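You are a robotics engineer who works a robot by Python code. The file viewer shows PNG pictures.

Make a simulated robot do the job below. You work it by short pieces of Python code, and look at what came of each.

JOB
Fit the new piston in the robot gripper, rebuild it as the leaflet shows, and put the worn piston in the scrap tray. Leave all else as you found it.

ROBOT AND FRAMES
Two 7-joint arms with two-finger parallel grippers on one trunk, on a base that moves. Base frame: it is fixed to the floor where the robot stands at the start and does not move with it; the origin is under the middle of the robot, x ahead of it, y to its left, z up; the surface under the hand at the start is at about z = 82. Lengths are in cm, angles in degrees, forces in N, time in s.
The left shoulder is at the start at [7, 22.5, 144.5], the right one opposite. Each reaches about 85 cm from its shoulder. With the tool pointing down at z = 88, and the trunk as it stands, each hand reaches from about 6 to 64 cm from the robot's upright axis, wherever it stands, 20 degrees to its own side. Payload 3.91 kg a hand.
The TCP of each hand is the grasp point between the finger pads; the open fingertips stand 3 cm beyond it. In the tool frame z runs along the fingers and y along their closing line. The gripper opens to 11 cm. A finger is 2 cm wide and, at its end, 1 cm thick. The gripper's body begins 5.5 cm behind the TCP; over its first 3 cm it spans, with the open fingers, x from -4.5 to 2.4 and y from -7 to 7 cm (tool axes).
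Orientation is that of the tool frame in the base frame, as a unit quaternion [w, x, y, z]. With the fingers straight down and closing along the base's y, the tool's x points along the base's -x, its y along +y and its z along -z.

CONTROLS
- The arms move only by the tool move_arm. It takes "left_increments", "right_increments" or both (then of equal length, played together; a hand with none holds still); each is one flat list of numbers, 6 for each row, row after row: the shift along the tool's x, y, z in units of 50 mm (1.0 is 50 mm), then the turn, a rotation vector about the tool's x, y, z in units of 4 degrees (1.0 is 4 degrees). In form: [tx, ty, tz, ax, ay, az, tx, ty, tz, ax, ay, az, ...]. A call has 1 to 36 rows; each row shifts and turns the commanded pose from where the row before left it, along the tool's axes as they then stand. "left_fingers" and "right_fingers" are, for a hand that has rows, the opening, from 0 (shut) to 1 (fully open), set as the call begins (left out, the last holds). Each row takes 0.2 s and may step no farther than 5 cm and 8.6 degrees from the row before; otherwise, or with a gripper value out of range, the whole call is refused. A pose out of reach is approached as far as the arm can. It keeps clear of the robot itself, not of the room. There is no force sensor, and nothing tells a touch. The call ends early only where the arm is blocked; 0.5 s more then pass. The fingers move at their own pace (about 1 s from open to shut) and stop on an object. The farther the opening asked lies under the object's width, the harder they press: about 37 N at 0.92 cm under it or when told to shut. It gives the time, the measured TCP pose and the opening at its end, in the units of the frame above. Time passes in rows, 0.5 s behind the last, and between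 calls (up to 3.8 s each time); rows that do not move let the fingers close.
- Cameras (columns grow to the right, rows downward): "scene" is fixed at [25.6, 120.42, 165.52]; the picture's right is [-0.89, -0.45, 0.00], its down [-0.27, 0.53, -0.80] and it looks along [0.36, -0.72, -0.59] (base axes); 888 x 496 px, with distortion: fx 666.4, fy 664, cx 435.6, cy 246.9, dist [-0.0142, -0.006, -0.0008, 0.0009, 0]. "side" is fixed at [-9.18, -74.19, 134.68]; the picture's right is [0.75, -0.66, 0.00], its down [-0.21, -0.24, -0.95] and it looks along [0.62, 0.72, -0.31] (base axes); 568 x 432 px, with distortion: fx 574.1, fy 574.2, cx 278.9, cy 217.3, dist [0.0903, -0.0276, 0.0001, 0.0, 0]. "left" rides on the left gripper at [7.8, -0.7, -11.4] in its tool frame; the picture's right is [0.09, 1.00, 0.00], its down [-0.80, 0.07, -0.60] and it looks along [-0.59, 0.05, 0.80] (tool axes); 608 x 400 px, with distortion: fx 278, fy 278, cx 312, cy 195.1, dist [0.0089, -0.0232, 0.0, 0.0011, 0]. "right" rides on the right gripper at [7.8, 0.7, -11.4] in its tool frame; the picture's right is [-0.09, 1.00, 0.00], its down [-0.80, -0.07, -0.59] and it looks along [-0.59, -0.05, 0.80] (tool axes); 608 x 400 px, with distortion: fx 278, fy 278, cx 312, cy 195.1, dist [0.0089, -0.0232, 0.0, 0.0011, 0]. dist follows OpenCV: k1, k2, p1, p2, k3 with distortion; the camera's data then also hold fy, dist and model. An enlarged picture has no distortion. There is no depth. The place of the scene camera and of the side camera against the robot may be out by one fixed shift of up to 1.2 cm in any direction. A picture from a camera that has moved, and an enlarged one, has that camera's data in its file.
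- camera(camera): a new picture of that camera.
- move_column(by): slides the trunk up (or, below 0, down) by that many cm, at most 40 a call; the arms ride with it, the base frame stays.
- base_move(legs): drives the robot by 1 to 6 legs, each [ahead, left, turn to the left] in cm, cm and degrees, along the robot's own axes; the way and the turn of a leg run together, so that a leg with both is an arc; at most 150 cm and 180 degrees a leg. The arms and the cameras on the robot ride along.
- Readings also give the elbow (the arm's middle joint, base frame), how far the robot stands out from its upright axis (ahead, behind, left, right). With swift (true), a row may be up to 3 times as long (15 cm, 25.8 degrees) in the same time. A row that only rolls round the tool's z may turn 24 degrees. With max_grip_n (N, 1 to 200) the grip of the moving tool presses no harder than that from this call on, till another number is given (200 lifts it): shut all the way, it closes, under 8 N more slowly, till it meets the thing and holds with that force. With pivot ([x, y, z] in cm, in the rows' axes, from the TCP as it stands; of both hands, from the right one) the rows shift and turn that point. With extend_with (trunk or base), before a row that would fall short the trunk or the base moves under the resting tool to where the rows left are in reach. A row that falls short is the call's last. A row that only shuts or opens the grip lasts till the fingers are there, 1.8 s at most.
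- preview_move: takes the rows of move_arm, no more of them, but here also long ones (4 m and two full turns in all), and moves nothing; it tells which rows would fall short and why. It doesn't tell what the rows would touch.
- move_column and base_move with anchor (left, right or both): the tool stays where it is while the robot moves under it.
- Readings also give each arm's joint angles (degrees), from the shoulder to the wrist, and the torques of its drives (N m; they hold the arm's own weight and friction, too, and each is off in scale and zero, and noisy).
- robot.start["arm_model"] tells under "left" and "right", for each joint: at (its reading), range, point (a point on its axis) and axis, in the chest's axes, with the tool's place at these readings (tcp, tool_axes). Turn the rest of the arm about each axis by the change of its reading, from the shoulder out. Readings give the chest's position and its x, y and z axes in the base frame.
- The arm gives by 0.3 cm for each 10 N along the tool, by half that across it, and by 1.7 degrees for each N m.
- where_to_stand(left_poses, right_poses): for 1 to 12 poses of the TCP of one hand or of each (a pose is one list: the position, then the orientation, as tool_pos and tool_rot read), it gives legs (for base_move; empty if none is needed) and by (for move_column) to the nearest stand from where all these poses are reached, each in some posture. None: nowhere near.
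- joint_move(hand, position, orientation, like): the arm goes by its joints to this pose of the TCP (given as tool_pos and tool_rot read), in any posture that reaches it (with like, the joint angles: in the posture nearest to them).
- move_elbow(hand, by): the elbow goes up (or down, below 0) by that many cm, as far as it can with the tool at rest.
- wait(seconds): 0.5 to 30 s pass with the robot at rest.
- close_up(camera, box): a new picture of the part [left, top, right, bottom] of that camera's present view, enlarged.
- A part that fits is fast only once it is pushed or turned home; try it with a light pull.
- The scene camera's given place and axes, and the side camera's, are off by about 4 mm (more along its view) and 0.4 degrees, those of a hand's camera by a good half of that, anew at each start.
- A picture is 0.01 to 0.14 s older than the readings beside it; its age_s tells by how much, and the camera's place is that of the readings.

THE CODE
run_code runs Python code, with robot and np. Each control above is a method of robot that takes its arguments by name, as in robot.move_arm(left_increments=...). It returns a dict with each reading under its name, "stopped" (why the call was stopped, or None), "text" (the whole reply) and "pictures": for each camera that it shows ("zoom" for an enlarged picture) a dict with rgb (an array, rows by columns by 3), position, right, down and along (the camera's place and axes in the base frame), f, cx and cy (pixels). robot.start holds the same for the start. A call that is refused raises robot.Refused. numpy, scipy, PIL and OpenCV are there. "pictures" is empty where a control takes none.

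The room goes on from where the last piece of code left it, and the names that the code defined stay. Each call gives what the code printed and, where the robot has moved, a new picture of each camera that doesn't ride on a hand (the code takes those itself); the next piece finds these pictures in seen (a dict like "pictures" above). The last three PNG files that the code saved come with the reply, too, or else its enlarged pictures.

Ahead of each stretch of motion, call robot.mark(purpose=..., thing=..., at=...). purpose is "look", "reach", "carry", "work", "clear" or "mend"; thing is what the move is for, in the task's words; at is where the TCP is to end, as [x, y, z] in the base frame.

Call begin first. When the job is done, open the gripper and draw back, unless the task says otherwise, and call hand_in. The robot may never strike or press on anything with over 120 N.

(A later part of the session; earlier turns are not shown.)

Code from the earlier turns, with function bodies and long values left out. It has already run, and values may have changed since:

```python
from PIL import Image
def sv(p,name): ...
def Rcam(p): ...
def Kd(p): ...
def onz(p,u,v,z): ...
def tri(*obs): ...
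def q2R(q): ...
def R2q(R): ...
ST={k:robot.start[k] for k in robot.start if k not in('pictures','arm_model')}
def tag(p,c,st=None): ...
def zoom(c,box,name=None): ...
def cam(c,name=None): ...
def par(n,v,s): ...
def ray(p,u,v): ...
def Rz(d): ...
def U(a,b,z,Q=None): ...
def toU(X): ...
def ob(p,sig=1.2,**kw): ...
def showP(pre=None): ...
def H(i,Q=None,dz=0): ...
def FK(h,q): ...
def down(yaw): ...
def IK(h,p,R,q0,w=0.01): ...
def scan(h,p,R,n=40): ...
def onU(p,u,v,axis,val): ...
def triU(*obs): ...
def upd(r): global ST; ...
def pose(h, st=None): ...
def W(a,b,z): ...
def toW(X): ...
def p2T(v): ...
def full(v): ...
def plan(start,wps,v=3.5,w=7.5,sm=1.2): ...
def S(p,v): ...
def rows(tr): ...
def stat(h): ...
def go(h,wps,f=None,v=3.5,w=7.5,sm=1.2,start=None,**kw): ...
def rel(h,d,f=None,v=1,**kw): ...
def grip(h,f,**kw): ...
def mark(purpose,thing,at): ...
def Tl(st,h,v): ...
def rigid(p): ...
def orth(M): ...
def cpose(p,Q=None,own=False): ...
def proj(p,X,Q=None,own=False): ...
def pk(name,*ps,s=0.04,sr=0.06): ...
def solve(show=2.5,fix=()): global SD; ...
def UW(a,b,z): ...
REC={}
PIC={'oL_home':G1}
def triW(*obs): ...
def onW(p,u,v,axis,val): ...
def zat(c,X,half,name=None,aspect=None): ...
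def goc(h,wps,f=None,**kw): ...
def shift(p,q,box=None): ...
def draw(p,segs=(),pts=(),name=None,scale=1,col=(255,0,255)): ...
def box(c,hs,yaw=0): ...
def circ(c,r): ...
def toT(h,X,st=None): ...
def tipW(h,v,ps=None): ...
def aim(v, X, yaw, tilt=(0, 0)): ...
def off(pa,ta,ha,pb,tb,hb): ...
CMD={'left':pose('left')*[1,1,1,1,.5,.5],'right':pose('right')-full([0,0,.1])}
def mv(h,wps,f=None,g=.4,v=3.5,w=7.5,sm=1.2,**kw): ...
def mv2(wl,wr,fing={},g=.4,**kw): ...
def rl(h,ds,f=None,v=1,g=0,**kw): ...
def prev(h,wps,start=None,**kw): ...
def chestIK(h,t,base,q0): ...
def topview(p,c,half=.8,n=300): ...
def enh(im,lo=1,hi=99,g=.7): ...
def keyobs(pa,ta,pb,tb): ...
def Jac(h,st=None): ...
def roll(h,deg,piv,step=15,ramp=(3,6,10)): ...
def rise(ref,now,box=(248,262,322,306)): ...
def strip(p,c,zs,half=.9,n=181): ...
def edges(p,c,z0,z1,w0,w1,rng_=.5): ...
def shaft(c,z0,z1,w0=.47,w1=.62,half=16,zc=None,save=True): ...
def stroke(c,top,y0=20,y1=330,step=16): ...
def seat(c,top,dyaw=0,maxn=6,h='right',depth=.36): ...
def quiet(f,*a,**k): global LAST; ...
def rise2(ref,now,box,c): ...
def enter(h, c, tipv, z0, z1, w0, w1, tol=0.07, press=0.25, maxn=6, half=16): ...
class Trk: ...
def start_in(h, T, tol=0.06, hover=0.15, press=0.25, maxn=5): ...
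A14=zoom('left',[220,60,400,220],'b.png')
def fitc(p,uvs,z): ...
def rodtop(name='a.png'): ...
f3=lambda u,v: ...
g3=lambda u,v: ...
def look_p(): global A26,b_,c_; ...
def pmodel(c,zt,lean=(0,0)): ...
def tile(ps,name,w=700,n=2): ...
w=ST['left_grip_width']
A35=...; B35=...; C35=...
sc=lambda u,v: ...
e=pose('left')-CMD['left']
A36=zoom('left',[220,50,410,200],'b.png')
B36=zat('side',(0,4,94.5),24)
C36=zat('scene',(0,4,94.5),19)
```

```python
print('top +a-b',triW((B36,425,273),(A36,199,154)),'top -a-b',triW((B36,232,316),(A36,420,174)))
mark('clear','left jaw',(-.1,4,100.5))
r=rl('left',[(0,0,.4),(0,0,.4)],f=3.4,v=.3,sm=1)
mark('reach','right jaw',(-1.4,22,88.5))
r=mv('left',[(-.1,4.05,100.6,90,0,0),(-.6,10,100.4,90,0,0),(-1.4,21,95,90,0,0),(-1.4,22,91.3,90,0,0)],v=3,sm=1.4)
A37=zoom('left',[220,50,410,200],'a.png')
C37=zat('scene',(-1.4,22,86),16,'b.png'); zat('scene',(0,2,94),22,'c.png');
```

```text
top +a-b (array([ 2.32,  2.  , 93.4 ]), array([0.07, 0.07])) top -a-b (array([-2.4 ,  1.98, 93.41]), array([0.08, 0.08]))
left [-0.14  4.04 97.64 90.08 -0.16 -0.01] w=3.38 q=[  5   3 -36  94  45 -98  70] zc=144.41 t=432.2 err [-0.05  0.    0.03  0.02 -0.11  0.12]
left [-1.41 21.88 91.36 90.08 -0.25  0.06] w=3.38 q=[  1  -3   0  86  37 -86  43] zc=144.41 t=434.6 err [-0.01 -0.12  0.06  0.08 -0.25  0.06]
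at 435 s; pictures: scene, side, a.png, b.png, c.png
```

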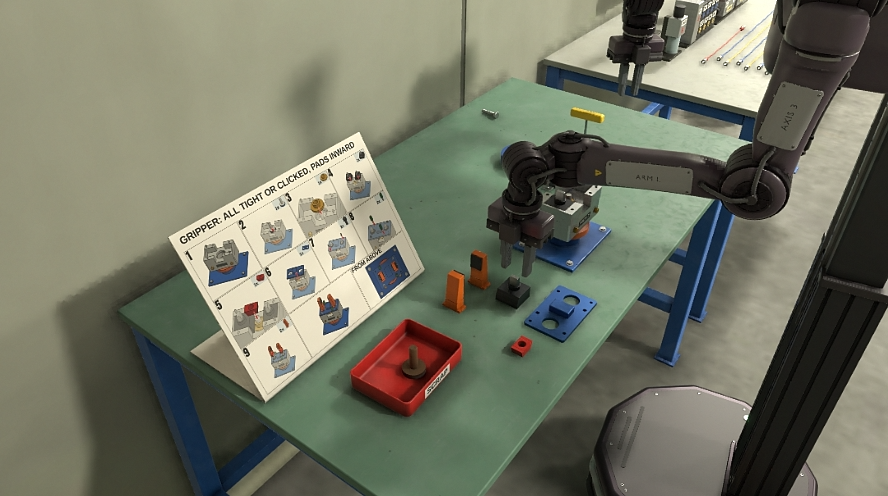

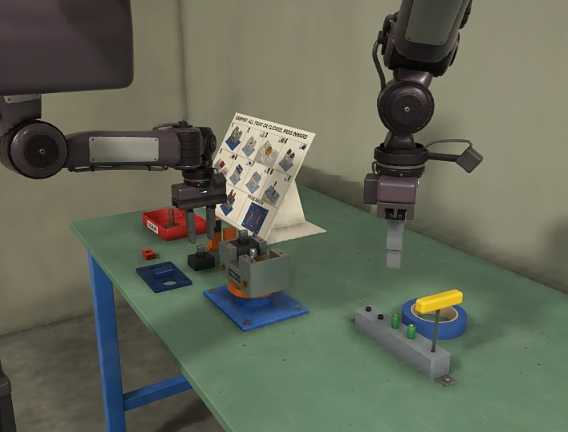

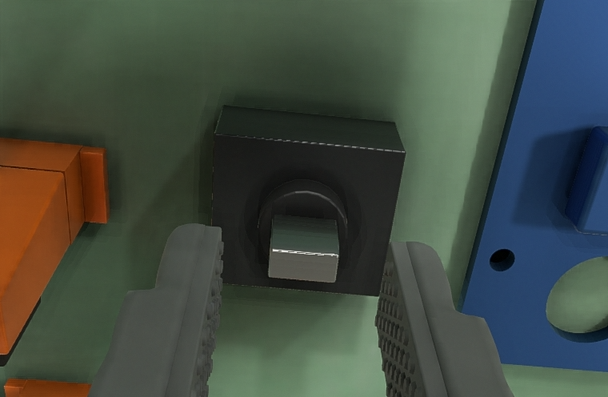

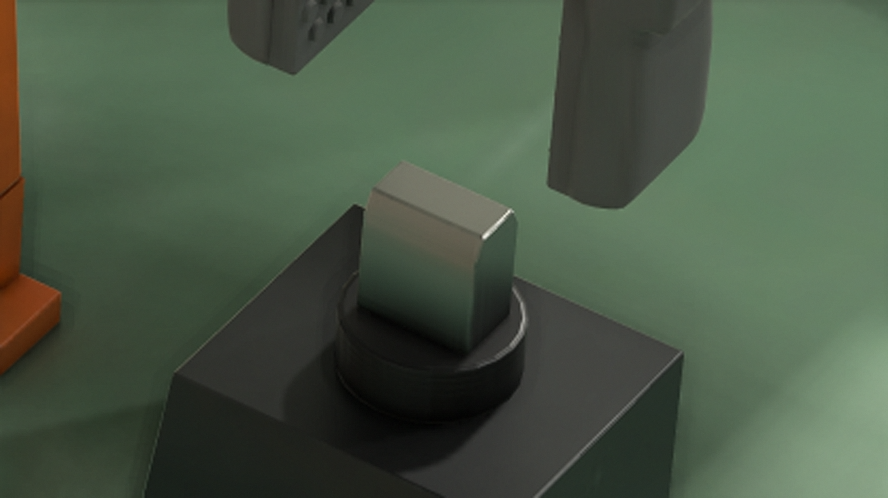

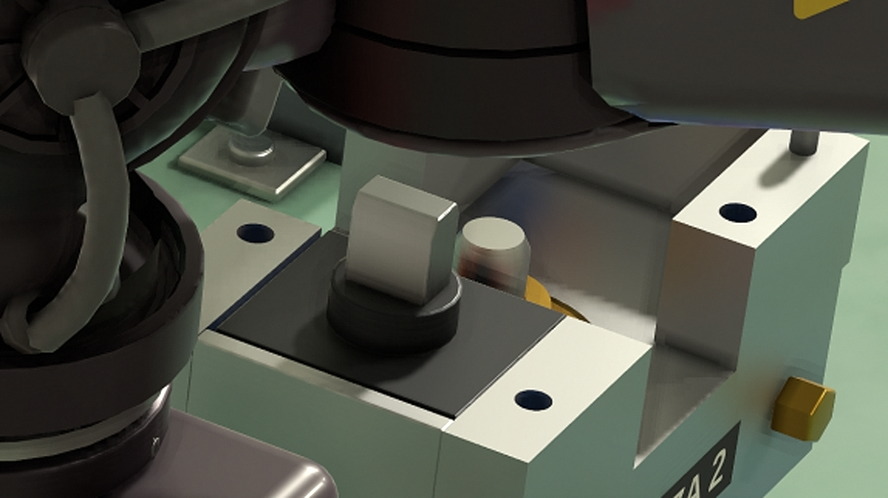

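```python
Xp,e=triW((C37,443,199.5),(A37,303,266)); print(Xp,e)
r=mv('left',[(Xp[0]+.05,Xp[1],88.45,90,0,0)],v=1.5,sm=1)
grip('left',0)
PIC['jR_g2']=zoom('left',[220,50,410,200],'a.png'); REC['jR_g2']=pose('left')
w=ST['left_grip_width']
if 1.4<w<1.7:
    mark('carry','right jaw',(-.1,-4.1,97.6))
    r=mv('left',[(-1.35,22,94,90,0,0),(-1.1,17,101,90,0,0),(-.6,10,104,90,0,0),(-.15,-3,104,90,0,0),S((-.12,-4.15,102.8,90,0,0),1.4),S((-.12,-4.15,100.7,90,0,0),1)],v=2.1,sm=2)
    A38=zoom('left',[220,50,410,200],'b.png')
    B38=zat('side',(0,-4,94.5),24); C38=zat('scene',(0,-4,94.5),19)
    Image.fromarray(np.hstack([B38['rgb'][:434],C38['rgb'][32:466,94:794]])).save('c.png')
```

```text
[-1.5  22.35 87.06] [0.01 0.01]
left [-1.36 22.48 88.55 90.08 -0.16 -0.01] w=3.38 q=[  2  -5   4  81  34 -80  42] zc=144.42 t=435.5 err [ 0.09  0.13  0.1   0.08 -0.16 -0.01]
left [-1.39 22.43 88.5  90.08 -0.16 -0.01] w=1.57 q=[  2  -5   4  81  34 -80  42] zc=144.42 t=436.2
left [ -0.11  -4.19 100.38  90.01   0.07   0.09] w=0.0 q=[  11    1  -48   92   44 -102   85] zc=144.48 t=441.0 err [ 0.01 -0.04 -0.32  0.01  0.07  0.09]
at 441 s; pictures: scene, side, a.png, b.png, c.png
```

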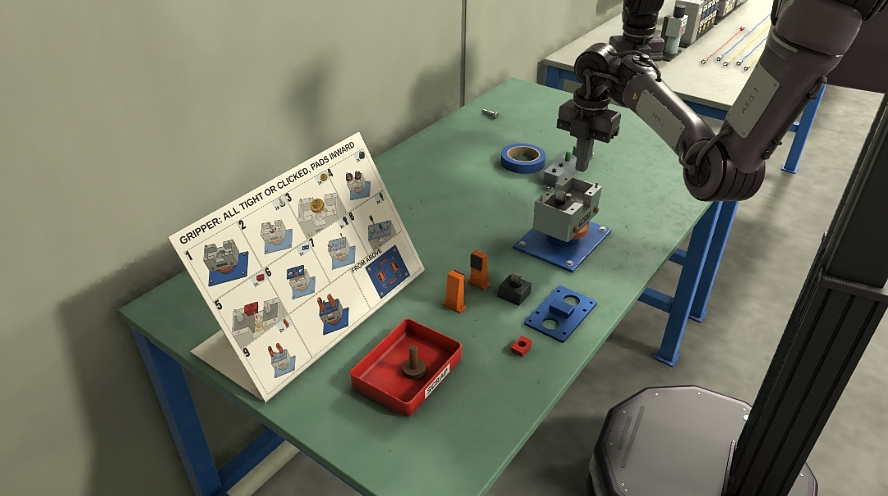

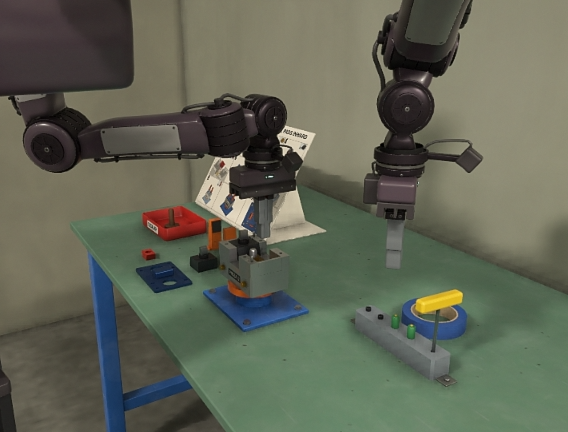

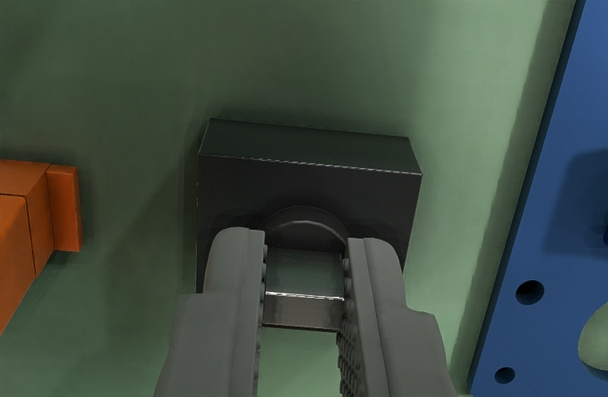

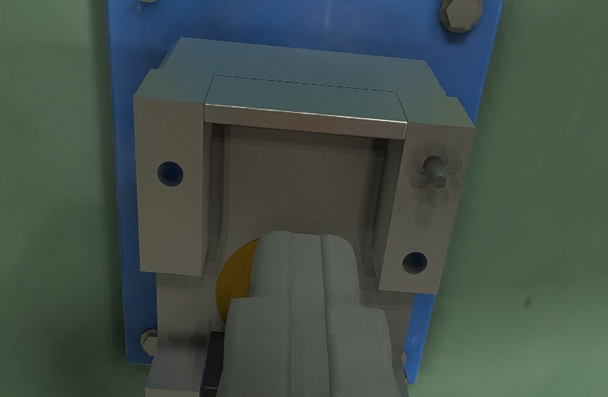

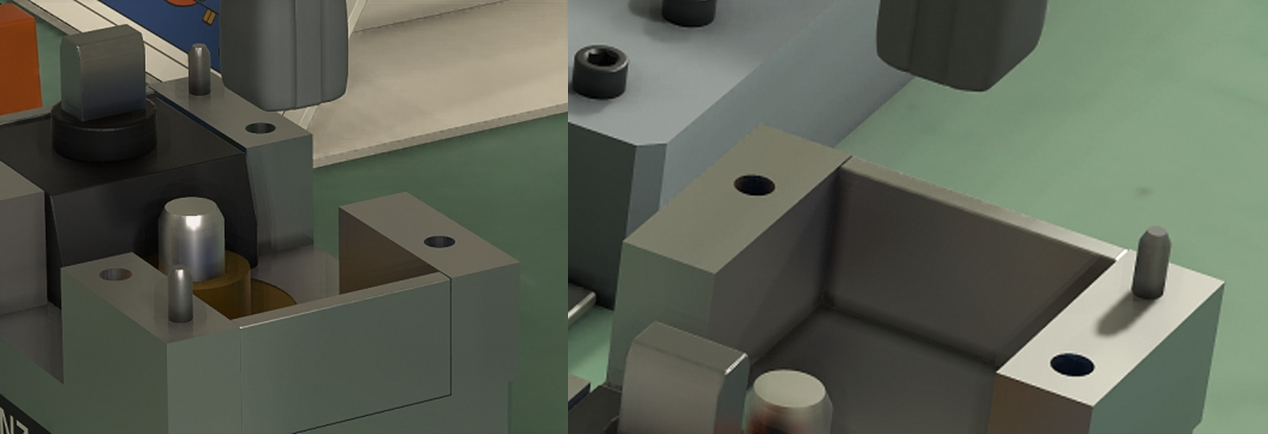

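```python
print(r['text'])
C39=zat('scene',(-1.4,21,84.5),20,'a.png'); B39=zat('side',(-1.4,21,84.5),22,'b.png')
print(robot.start['arm_model']['left'])
```

```text
t: 441.0
left_tool_pos: [53.08, 2.11, 100.38]
left_tool_rot: [0.0, -0.642, 0.767, 0.001]
left_grip_width: 0.0
left_joint angles: [11.3, 0.6, -48.1, 92.1, 43.6, -102.5, 84.7]
left_joint torques: [8.4, -7.15, 1.45, 8.22, 0.25, -0.05, -0.1]
left_elbow: [26.61, 24.02, 115.24]
right_tool_pos: [51.87, -28.07, 104.96]
right_tool_rot: [-0.002, 0.885, -0.465, 0.0]
right_grip_width: 1.99
right_joint angles: [87.7, 66.0, -113.0, 110.4, -66.5, -9.5, 7.8]
right_joint torques: [8.2, 0.07, 5.29, 1.4, -0.01, -0.05, -0.2]
right_elbow: [32.89, -46.18, 143.15]
left joints allow a turn about the tool's z of: [90.0, -110.0]
trunk travel left (down, up): [-93.9, 0.1]
robot x, y, heading: [12.31, 2.72, -0.5]
stands out: [46.7, 26.5, 29.0, 56.8]
chest position: [12.83, 2.59, 144.48]
chest axes: [[1.0, -0.0032, -0.0033], [0.0032, 1.0, 0.0018], [0.0033, -0.0018, 1.0]]
{'at': [9.99, -3.96, 0.62, 89.51, -23.41, -100.13, 23.15], 'range': [[-66.0, 170.0], [-23.0, 147.0], [-147.0, 147.0], [2.0, 144.0], [-84.0, 84.0], [-115.0, 115.0], [-172.0, 172.0]], 'point': [[6.44, 15.61, 0.03], [6.44, 22.61, 0.03], [8.03, 21.98, -8.81], [13.71, 20.54, -29.07], [42.14, 20.69, -26.25], [48.92, 17.79, -24.88], [48.96, 17.78, -30.38]], 'axis': [[0.0, -1.0, 0.0007], [0.9841, 0.0001, 0.1774], [-0.1769, 0.0697, 0.9818], [-0.0016, -0.9975, 0.0706], [-0.1684, 0.0698, 0.9832], [-0.3932, -0.9195, -0.0021], [-0.0069, 0.0007, 1.0]], 'slides': [False, False, False, False, False, False, False], 'tcp': [49.05, 17.77, -43.88], 'tool_axes': [[-1.0, 0.0, -0.0069], [0.0, 1.0, -0.0007], [0.0069, -0.0007, -1.0]]}
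at 441 s; pictures: a.png, b.png
```

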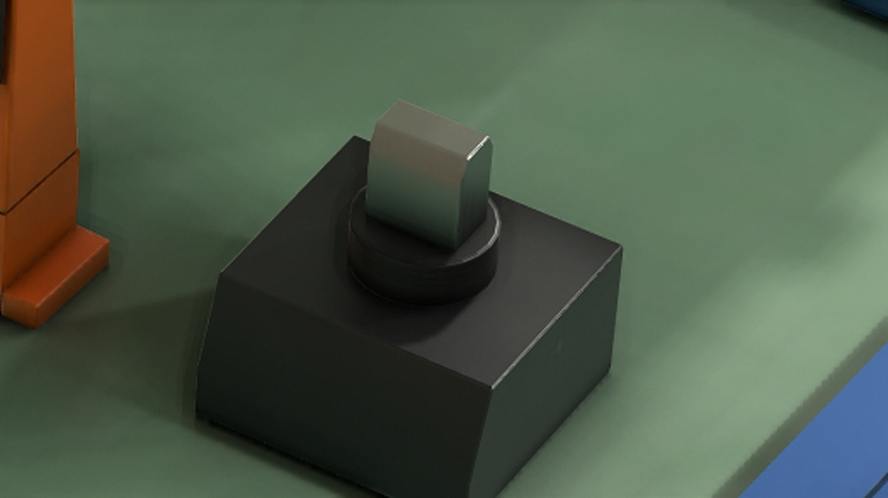

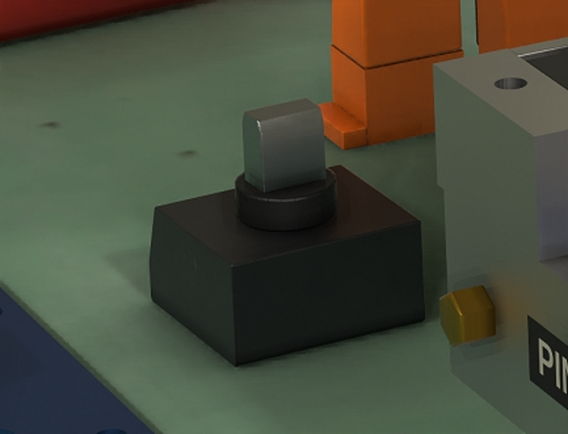

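```python
Xp,e=triW((C39,433,138),(B39,281,110)); print(Xp,e)
cs=[onW(C39,*uv,2,84.5) for uv in [(353,136),(622,246),(492,388),(219,273)]]; print(np.round(cs,2))
yw=np.degrees(np.arctan2(*((cs[0]-cs[1])+(cs[3]-cs[2]))[[1,0]])); print(yw)
mark('mend','right jaw',(Xp[0],Xp[1],87.55))
r=mv('left',[(-.3,2,101,90,0,0),(-.6,10,100.4,90,0,0),(Xp[0],Xp[1]-1,95,90+yw,0,0),(Xp[0],Xp[1],91,90+yw,0,0),S((Xp[0]+.03,Xp[1],88.7,90+yw,0,0),1.5)],f=3.3,v=3.2,sm=1.4)
A40=zoom('left',[220,50,410,200],'a.png')
C40=zat('scene',(Xp[0],Xp[1],85.5),14,'b.png'); B40=zat('side',(Xp[0],Xp[1],85.5),16,'c.png')
```

```text
[-1.21 21.39 86.9 ] [0.06 0.06]
[[ 1.17 19.49 84.5 ]
 [-3.54 19.3  84.5 ]
 [-3.68 23.36 84.5 ]
 [ 1.04 23.54 84.5 ]]
2.2566277900787592
left [-1.24 21.29 88.56 92.28  0.02 -0.16] w=3.32 q=[  1  -5   2  81  33 -81  48] zc=144.47 t=443.9 err [-0.06 -0.1  -0.14  0.03  0.02 -0.16]
at 444 s; pictures: scene, side, a.png, b.png, c.png
```

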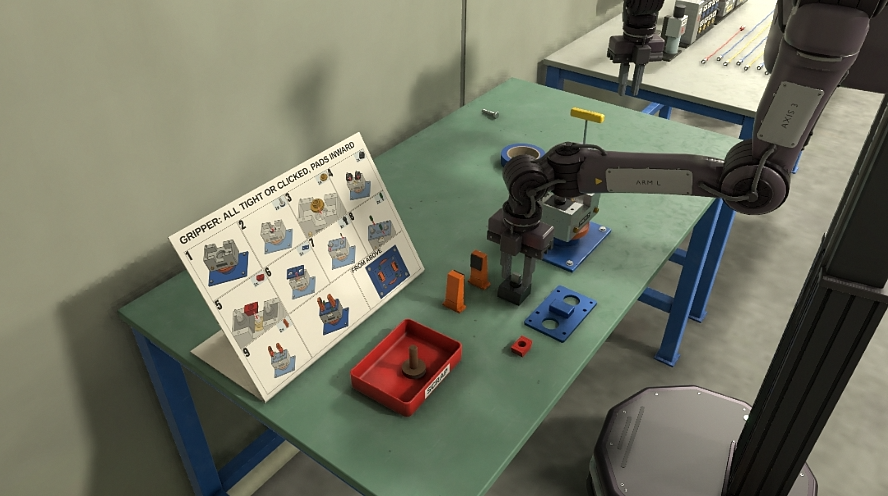

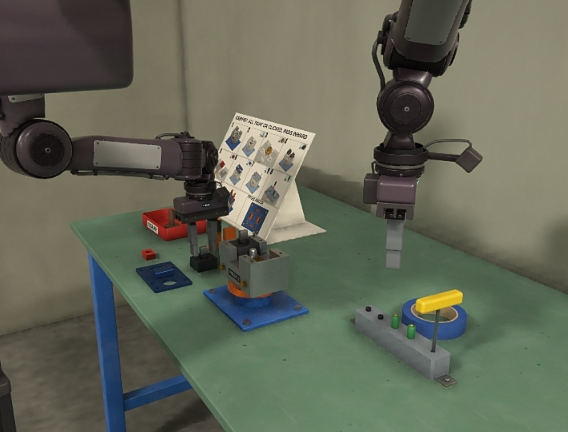

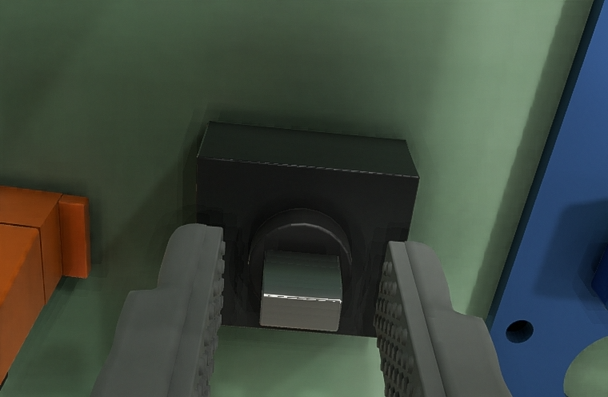

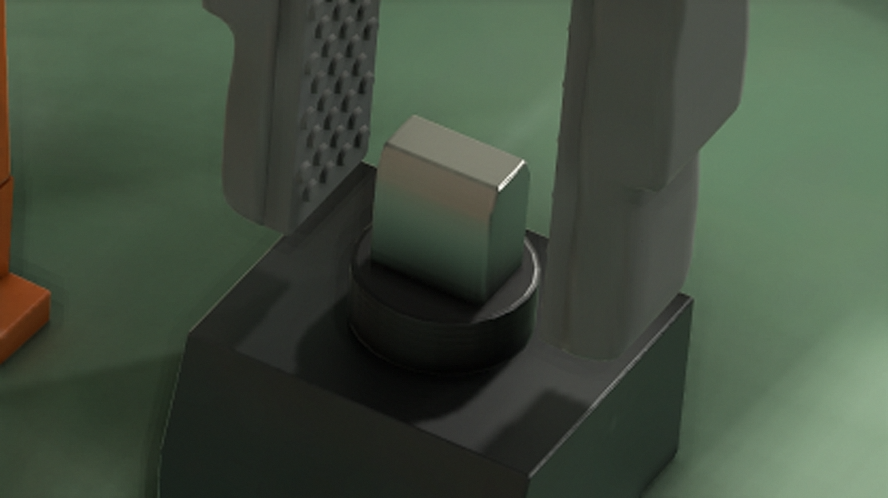

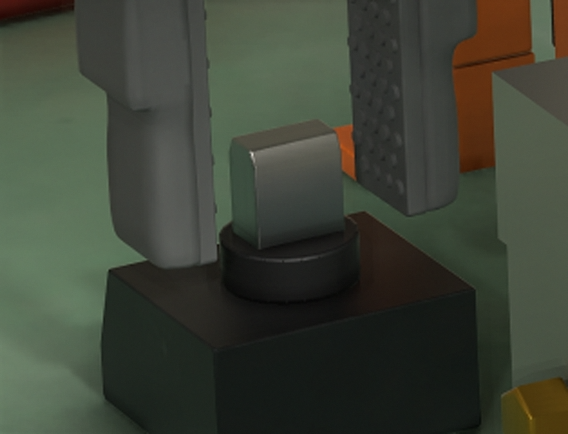

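```python
print(onW(B40,215,262,1,20.3),onW(B40,408,215,1,20.4),onW(C40,285,236,1,22.35))
print(triW((B40,216,350),(C40,692,295)),triW((B40,258,247),(A40,340,258)))
```

```text
[-2.91 20.3  85.45] [ 0.58 20.4  85.5 ] [ 0.46 22.35 85.51]
(array([-3.46, 19.15, 84.42]), array([0.01, 0.01])) (array([-1.98, 20.9 , 85.33]), array([0.08, 0.08]))
at 444 s; pictures: none, as the robot has not moved
```

```python
r=rl('left',[(.05,.05,-1.0)],v=.6,sm=1)
grip('left',0,max_grip_n=200)
PIC['jR_g3']=zoom('left',[220,50,410,200],'a.png'); REC['jR_g3']=pose('left')
w=ST['left_grip_width']
if 1.8<w<2.3:
    mark('carry','right jaw',(-.1,-4.1,96.6))
    r=mv('left',[(-1.2,21.3,93,92,0,0),(-.9,14,100.5,91,0,0),(-.7,11.5,102.6,90.3,0,0)],v=2.2,sm=2)
    A41=zoom('left',[220,50,410,200],'b.png'); print(shift(PIC['jR_g3'],A41,(215,150,400,330)))
```

```text
left [-1.15 21.34 87.43 92.28  0.02 -0.16] w=3.32 q=[  2  -6   4  79  32 -79  47] zc=144.47 t=445.0 err [ 0.01 -0.06 -0.21  0.02  0.01 -0.1 ]
left [-1.07 21.43 87.61 92.28  0.09 -0.07] w=2.24 q=[  2  -6   4  79  32 -79  47] zc=144.47 t=445.7
left [ -0.46  11.43 102.6   90.08   0.07   0.09] w=0.01 q=[   4   11  -28  104   42 -107   67] zc=144.47 t=448.4 err [ 0.24 -0.07  0.   -0.22  0.07  0.09]
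(array([ -12.49, -100.87]), 0.57)
at 448 s; pictures: scene, side, a.png, b.png
```

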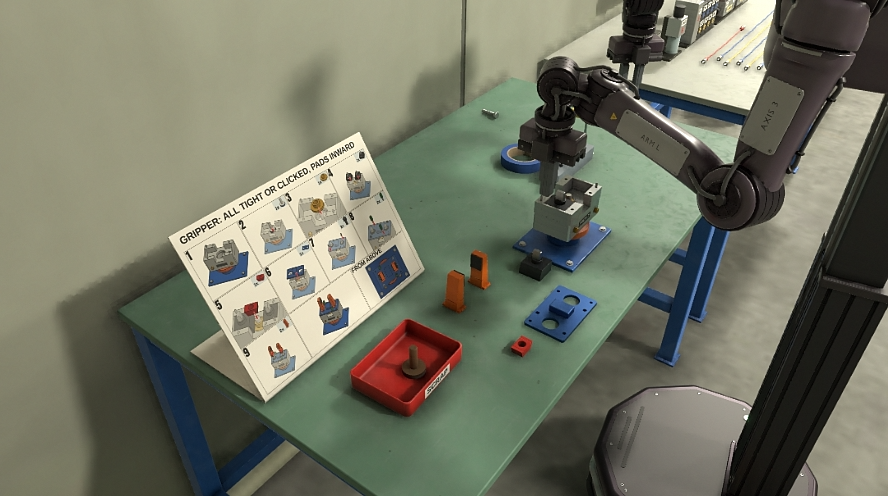

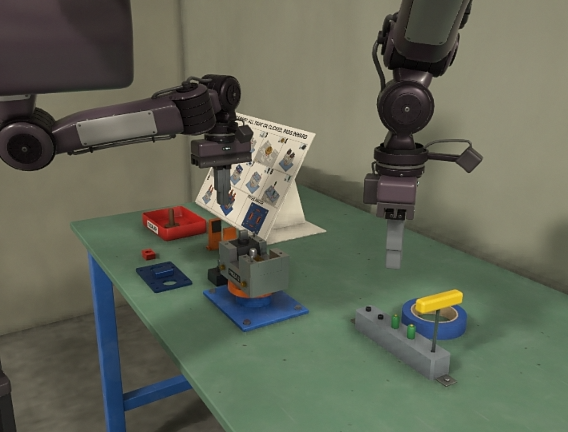

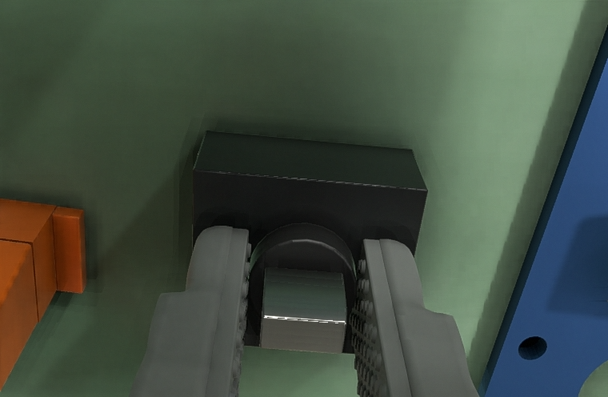

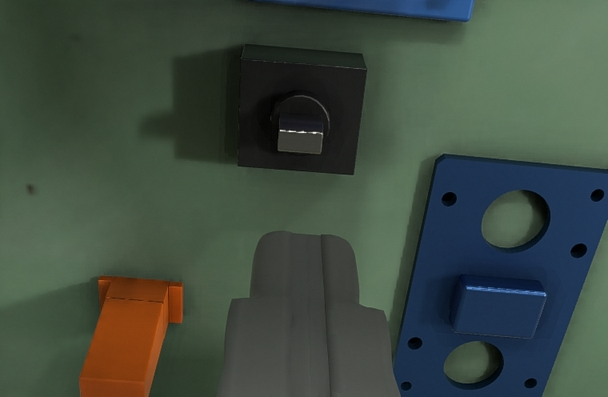

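```python
print(shift(PIC['jR_home'],PIC['jR_park'],(230,120,400,200)), shift(PIC['jL_g2'],A35,(215,140,400,210)), shift(PIC['jL_g2'],A36,(215,140,400,210)))
tile([PIC['jR_home'],A14,PIC['jR_park'],PIC['jR_rel']],'a.png')
C42=zat('scene',(-.7,13.3,84.5),20,'b.png'); A42=zoom('left',[260,40,360,130],'c.png')
print(ST['left_joint torques'])
```

```text
(array([  4.34, -55.1 ]), 0.59) (array([-8.74, -1.07]), 0.63) (array([-12.12,  -1.05]), 0.71)
[8.36, -1.03, 1.62, 8.02, 0.31, -0.19, -0.08]
at 448 s; pictures: a.png, b.png, c.png
```

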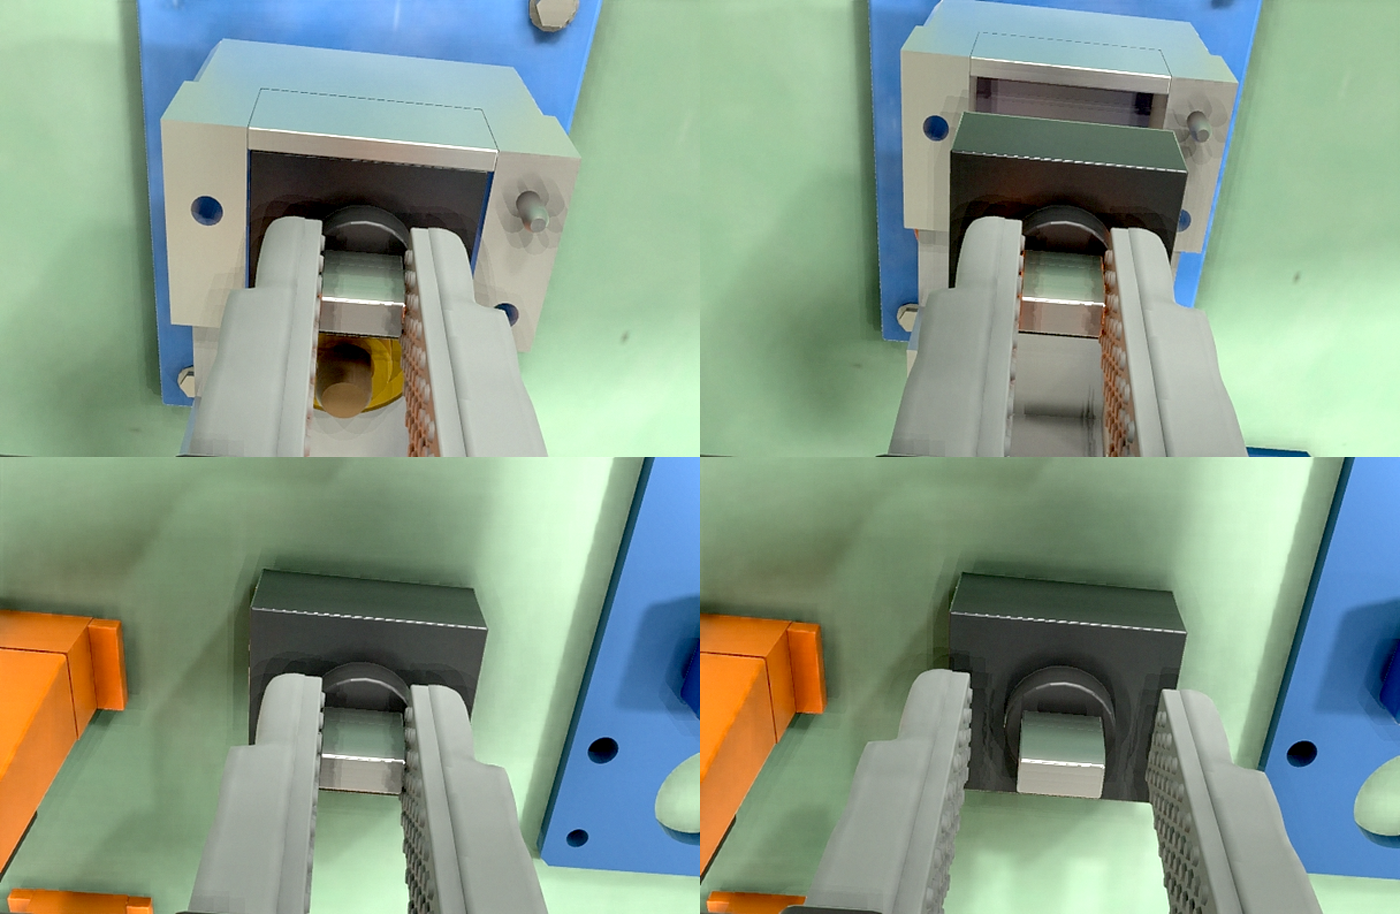

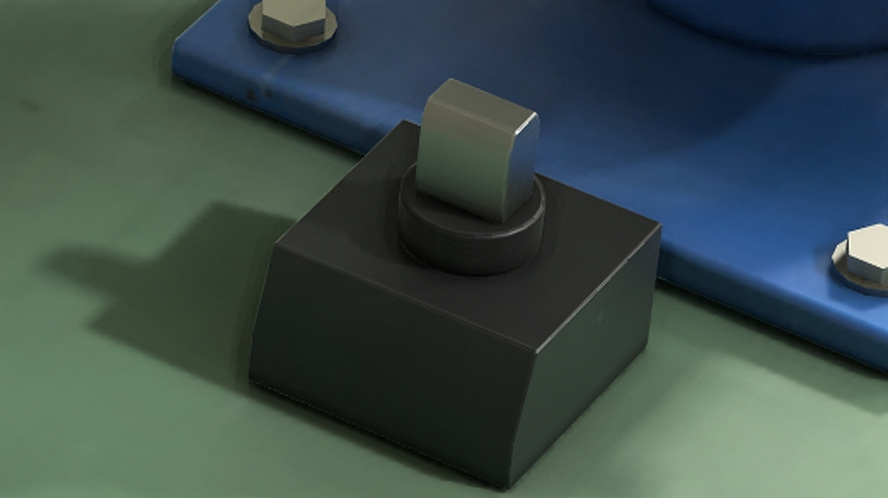

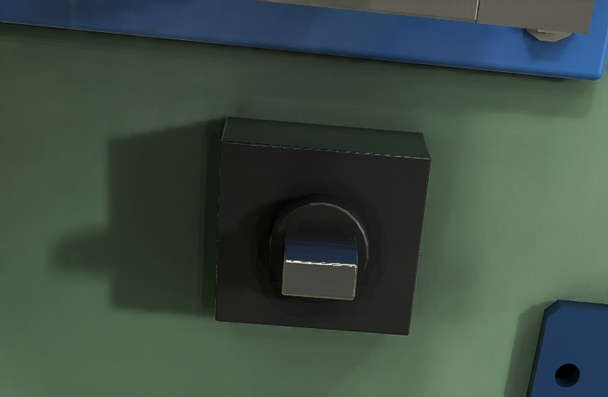

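```python
Xp,e=triW((C42,482,106),(A42,319,280)); print(Xp,e)
cs=[onW(C42,*uv,2,84.47) for uv in [(405,120),(661,224),(536,352),(276,242)]]; print(np.round(cs,2),np.mean(cs,0))
yw=np.degrees(np.arctan2(*((cs[0]-cs[1])+(cs[3]-cs[2]))[[1,0]])); print(yw)
cs2=[onW(A42,*uv,2,84.47) for uv in [(222,141),(430,158),(409,335),(216,320)]]; print(np.round(cs2,2),np.mean(cs2,0))
jc=np.mean(cs,0)
print(prev('left',[(jc[0],jc[1]+.7,92,90+yw,-10,0),(jc[0],jc[1]+.7,85.85,90+yw,-10,0),(jc[0],jc[1]+.7,100.8,90+yw,-10,0),(-.1,-3.4,100.8,90,-10,0),(-.1,-3.4,96.8,90,-10,0)]))
```

```text
[-0.72 12.73 87.03] [0.08 0.08]
[[ 1.56 10.67 84.47]
 [-3.13 10.62 84.47]
 [-3.17 14.69 84.47]
 [ 1.55 14.71 84.47]] [-0.8  12.67 84.47]
0.4680349512989987
[[ 1.71 10.69 84.47]
 [-2.99 10.64 84.47]
 [-3.07 14.76 84.47]
 [ 1.68 14.8  84.47]] [-0.67 12.72 84.47]
left hand would fall short: row 8, 9, 10 (row 8: the arm would meet the robot's body; short by 1.1 cm and 0.0 degrees; the last pose is in reach with the trunk moved by -5.0 cm; with extend_with the robot looks for a place from which the rows are in reach)
at 448 s; pictures: scene, side
```

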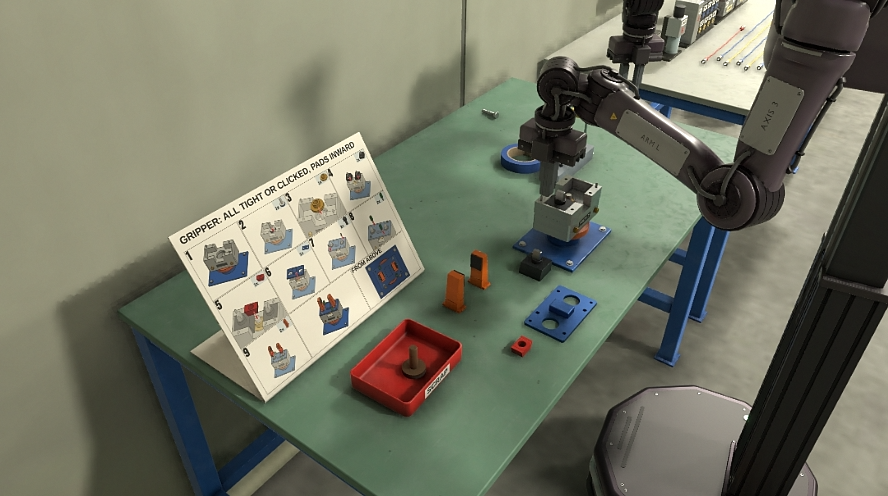

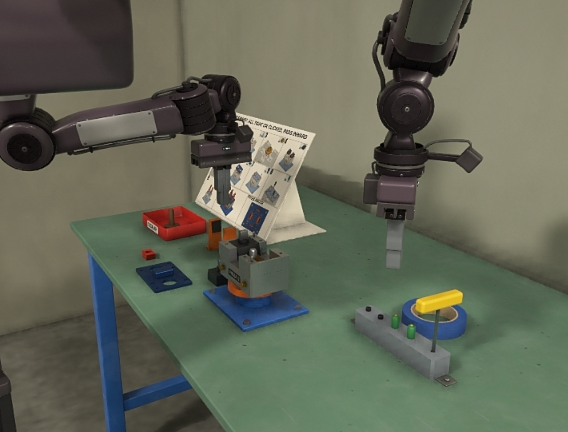

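```python
jc=np.array([-.75,12.7])
def path(t,z=85.85): return [(jc[0],jc[1]+.2-.053*t,92,90.5,t,0),(jc[0],jc[1]+.2-.053*t,z,90.5,t,0),(jc[0],jc[1]+.2-.053*t,100.8,90.5,t,0),(-.1,-3.9-.053*t,100.8,90,t,0),(-.1,-3.9-.053*t,96.8,90,t,0)]
print(plan(CMD['left'],path(-10))[:12].round(1))
for t in (-10,-7,-5,0):
    print(t,prev('left',path(t),v=2.2))
    print(t,prev('left',path(t)[:2],v=2.2))
```

```text
[[ -0.6  11.5 102.6  90.2   0.    0. ]
 [ -0.6  11.7 101.2  90.3  -1.3   0. ]
 [ -0.7  12.3  98.   90.3  -4.3   0. ]
 [ -0.7  12.9  94.7  90.4  -7.4   0. ]
 [ -0.7  13.4  91.4  90.5  -9.7   0. ]
 [ -0.8  13.4  88.1  90.5 -10.    0. ]
 [ -0.8  13.4  87.2  90.5 -10.    0. ]
 [ -0.8  13.4  90.3  90.5 -10.    0. ]
 [ -0.8  13.4  93.6  90.5 -10.    0. ]
 [ -0.8  13.4  96.9  90.5 -10.    0. ]
 [ -0.7  13.1 100.   90.5 -10.    0. ]
 [ -0.6  10.6 100.8  90.4 -10.    0. ]]
-10 left hand would fall short: row 12, 13, 14, 15, 16 (row 12: the arm would meet the robot's body; short by 0.8 cm and 0.0 degrees; the last pose is in reach with the trunk moved by -5.0 cm; with extend_with the robot looks for a place from which the rows are in reach)
-10 every row is in reach
-7 every row is in reach
-7 every row is in reach
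-5 every row is in reach
-5 every row is in reach
0 every row is in reach
0 every row is in reach
at 448 s; pictures: scene, side
```

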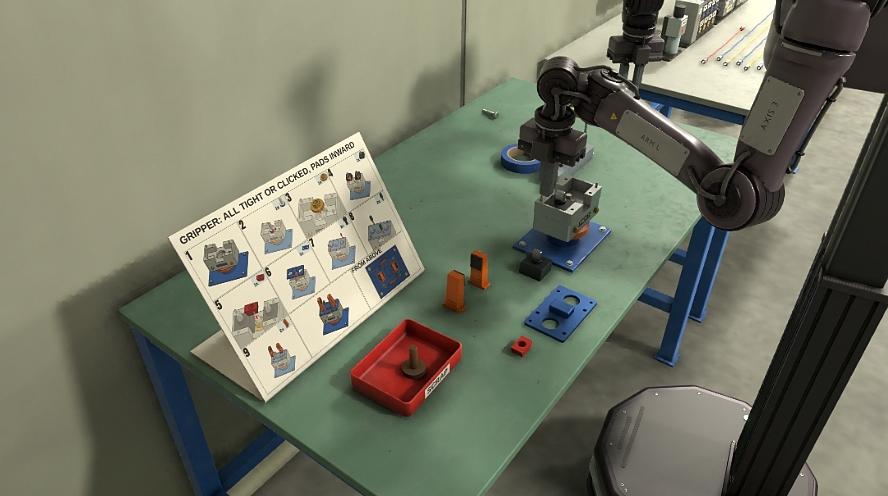

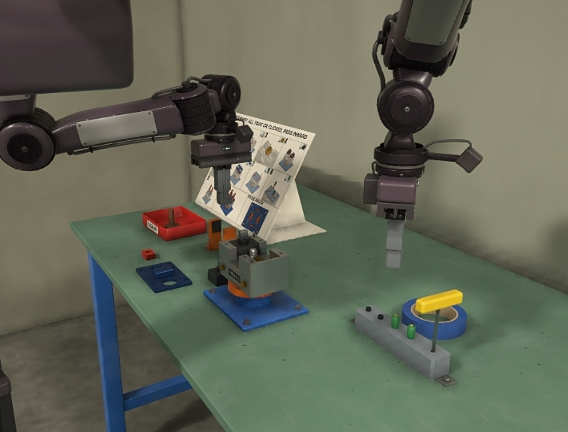

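```python
T=-6.5; gb=jc[1]+.2-.053*T
mark('mend','right jaw',(jc[0],gb,85.9))
r=mv('left',[(jc[0],gb,93,90.5,T,0),S((jc[0],gb,87.9,90.5,T,0),2)],f=6.0,v=3,sm=1.4)
A43=zoom('left',[200,40,430,210],'a.png')
zat('side',(0,8,93),60,'b.png'); zat('scene',(0,9,91),50,'c.png');
```

```text
left [-0.79 13.47 87.87 90.64 -6.45  0.12] w=6.02 q=[ -1  -9   0  82  19 -81  62] zc=144.52 t=450.9 err [-0.04  0.23 -0.03  0.14  0.05  0.12]
at 451 s; pictures: scene, side, a.png, b.png, c.png
```

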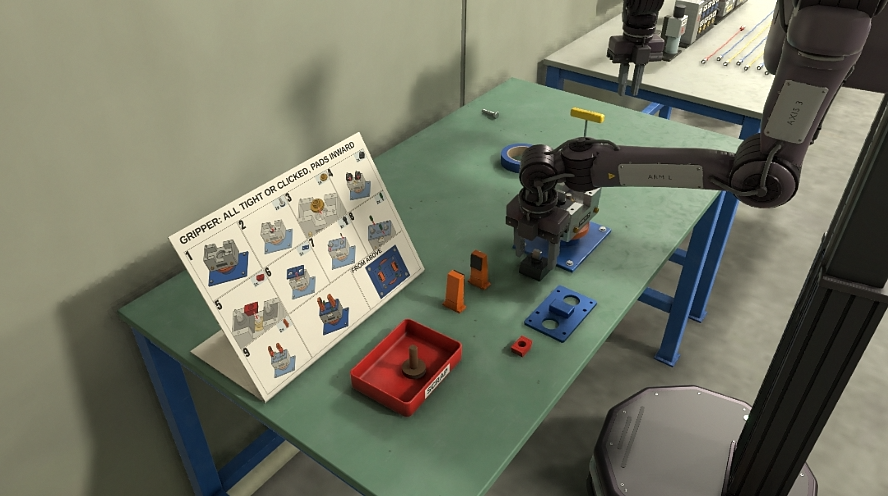

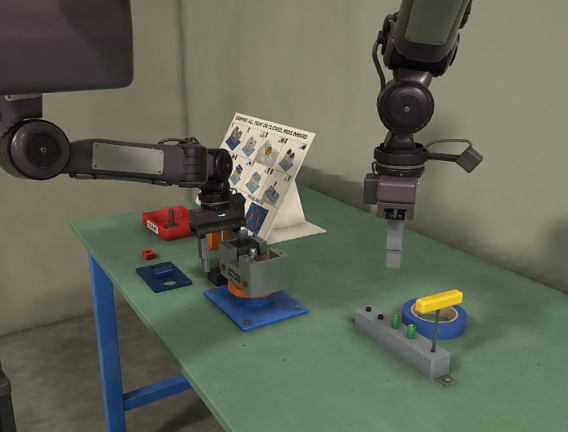

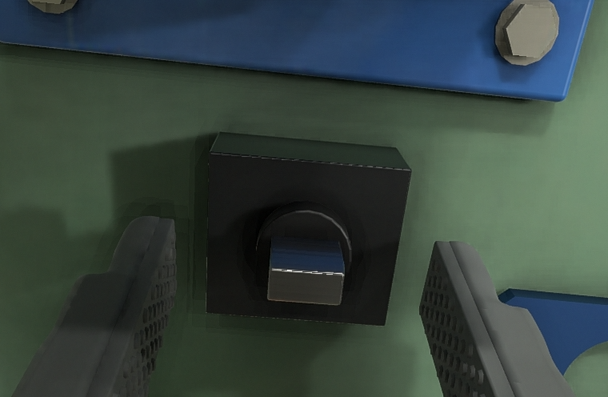

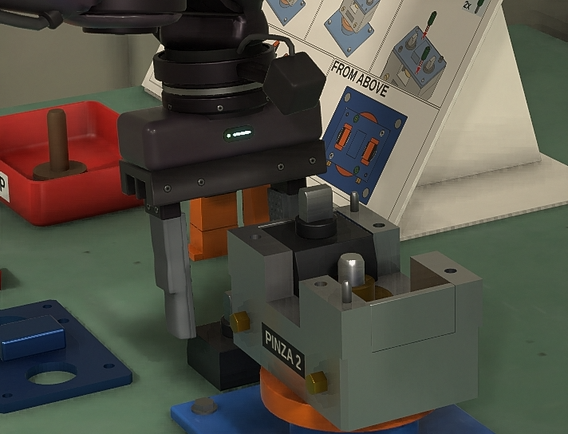

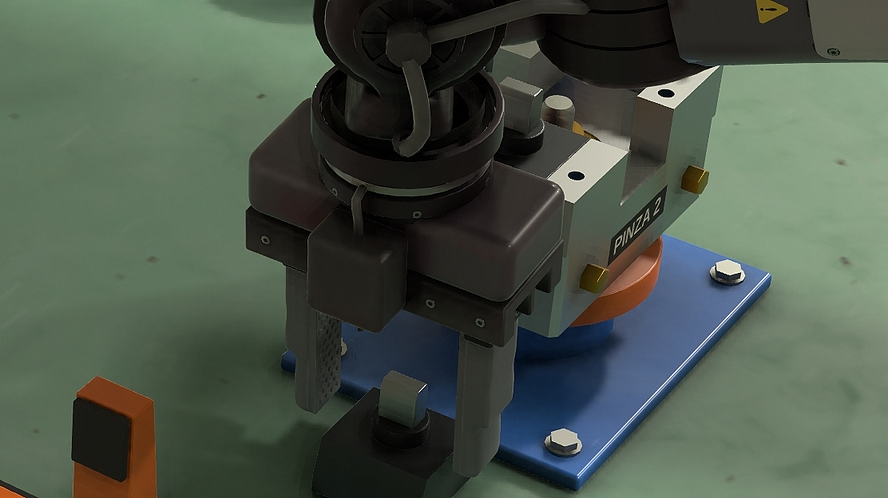

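```python
r=rl('left',[(.03,-.1,-2.1)],v=1.1,sm=1)
grip('left',0)
PIC['jR_g4']=zoom('left',[200,40,430,210],'a.png'); REC['jR_g4']=pose('left')
w=ST['left_grip_width']
if 4.4<w<4.9:
    mark('carry','right jaw',(-.1,-3.5,96.8))
    r=mv('left',[(jc[0],gb,100.7,90.3,T,0)],v=2.0,sm=2)
    A44=zoom('left',[200,40,430,210],'b.png'); print(ST['left_joint torques'])
```

```text
left [-0.78 13.49 85.9  90.64 -6.45  0.12] w=6.02 q=[ -1  -9   2  78  13 -78  67] zc=144.48 t=451.9 err [-0.05  0.26  0.11  0.09  0.03  0.07]
left [-0.82 13.36 85.85 90.73 -6.37  0.21] w=4.73 q=[  0  -9   1  78  13 -78  67] zc=144.48 t=453.5
left [ -0.82  13.13 100.9   90.16  -6.52   0.06] w=4.73 q=[  -2   -2   -8  104   18 -103   70] zc=144.48 t=456.0 err [-0.07 -0.11  0.2  -0.14 -0.02  0.06]
[9.89, -2.33, -0.73, 9.33, 0.15, -0.32, -0.07]
at 456 s; pictures: scene, side, a.png, b.png
```

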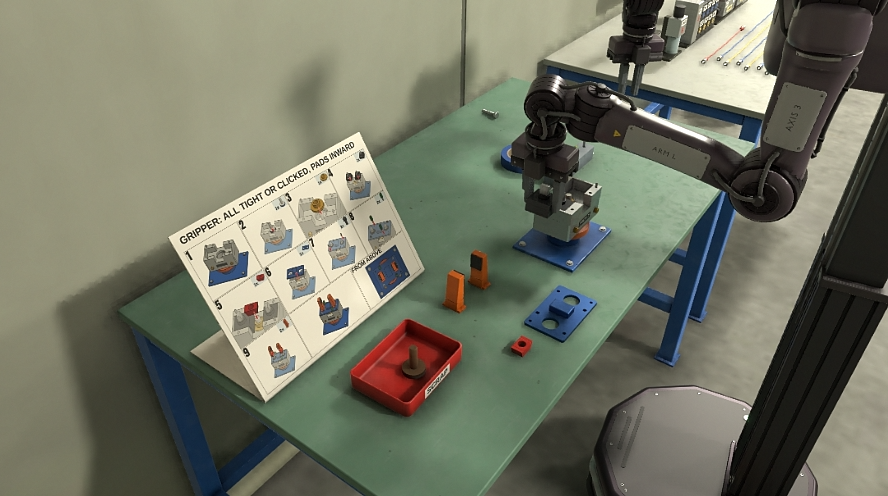

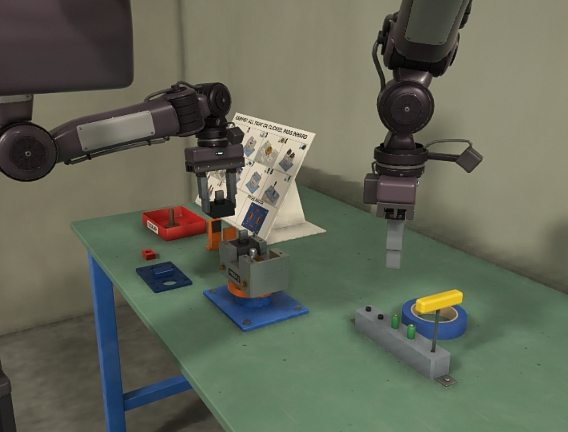

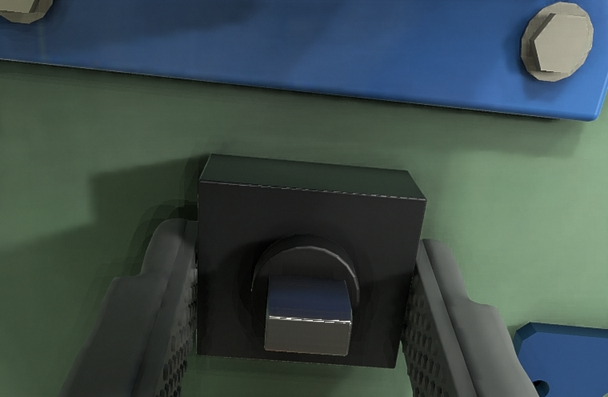

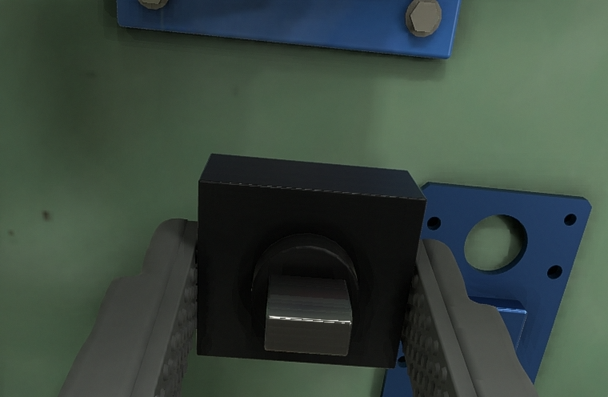

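```python
r=mv('left',[(-.15,-2.6,100.7,90,T,0),S((-.12,-3.42,99.9,90,T,0),1.2),S((-.12,-3.42,98.1,90,T,0),1)],v=2.0,sm=2)
A45=zoom('left',[200,40,430,210],'b.png')
B45=zat('side',(0,-4,94.5),24); C45=zat('scene',(0,-4,94.5),19)
Image.fromarray(np.hstack([B45['rgb'][:434],C45['rgb'][32:466,94:794]])).save('c.png')
```

```text
left [ 0.04 -3.53 97.96 90.16 -6.6   0.14] w=4.73 q=[  1  -6 -32  93  23 -95  89] zc=144.52 t=458.9 err [ 0.16 -0.11 -0.14  0.16 -0.1   0.14]
at 459 s; pictures: scene, side, b.png, c.png
```

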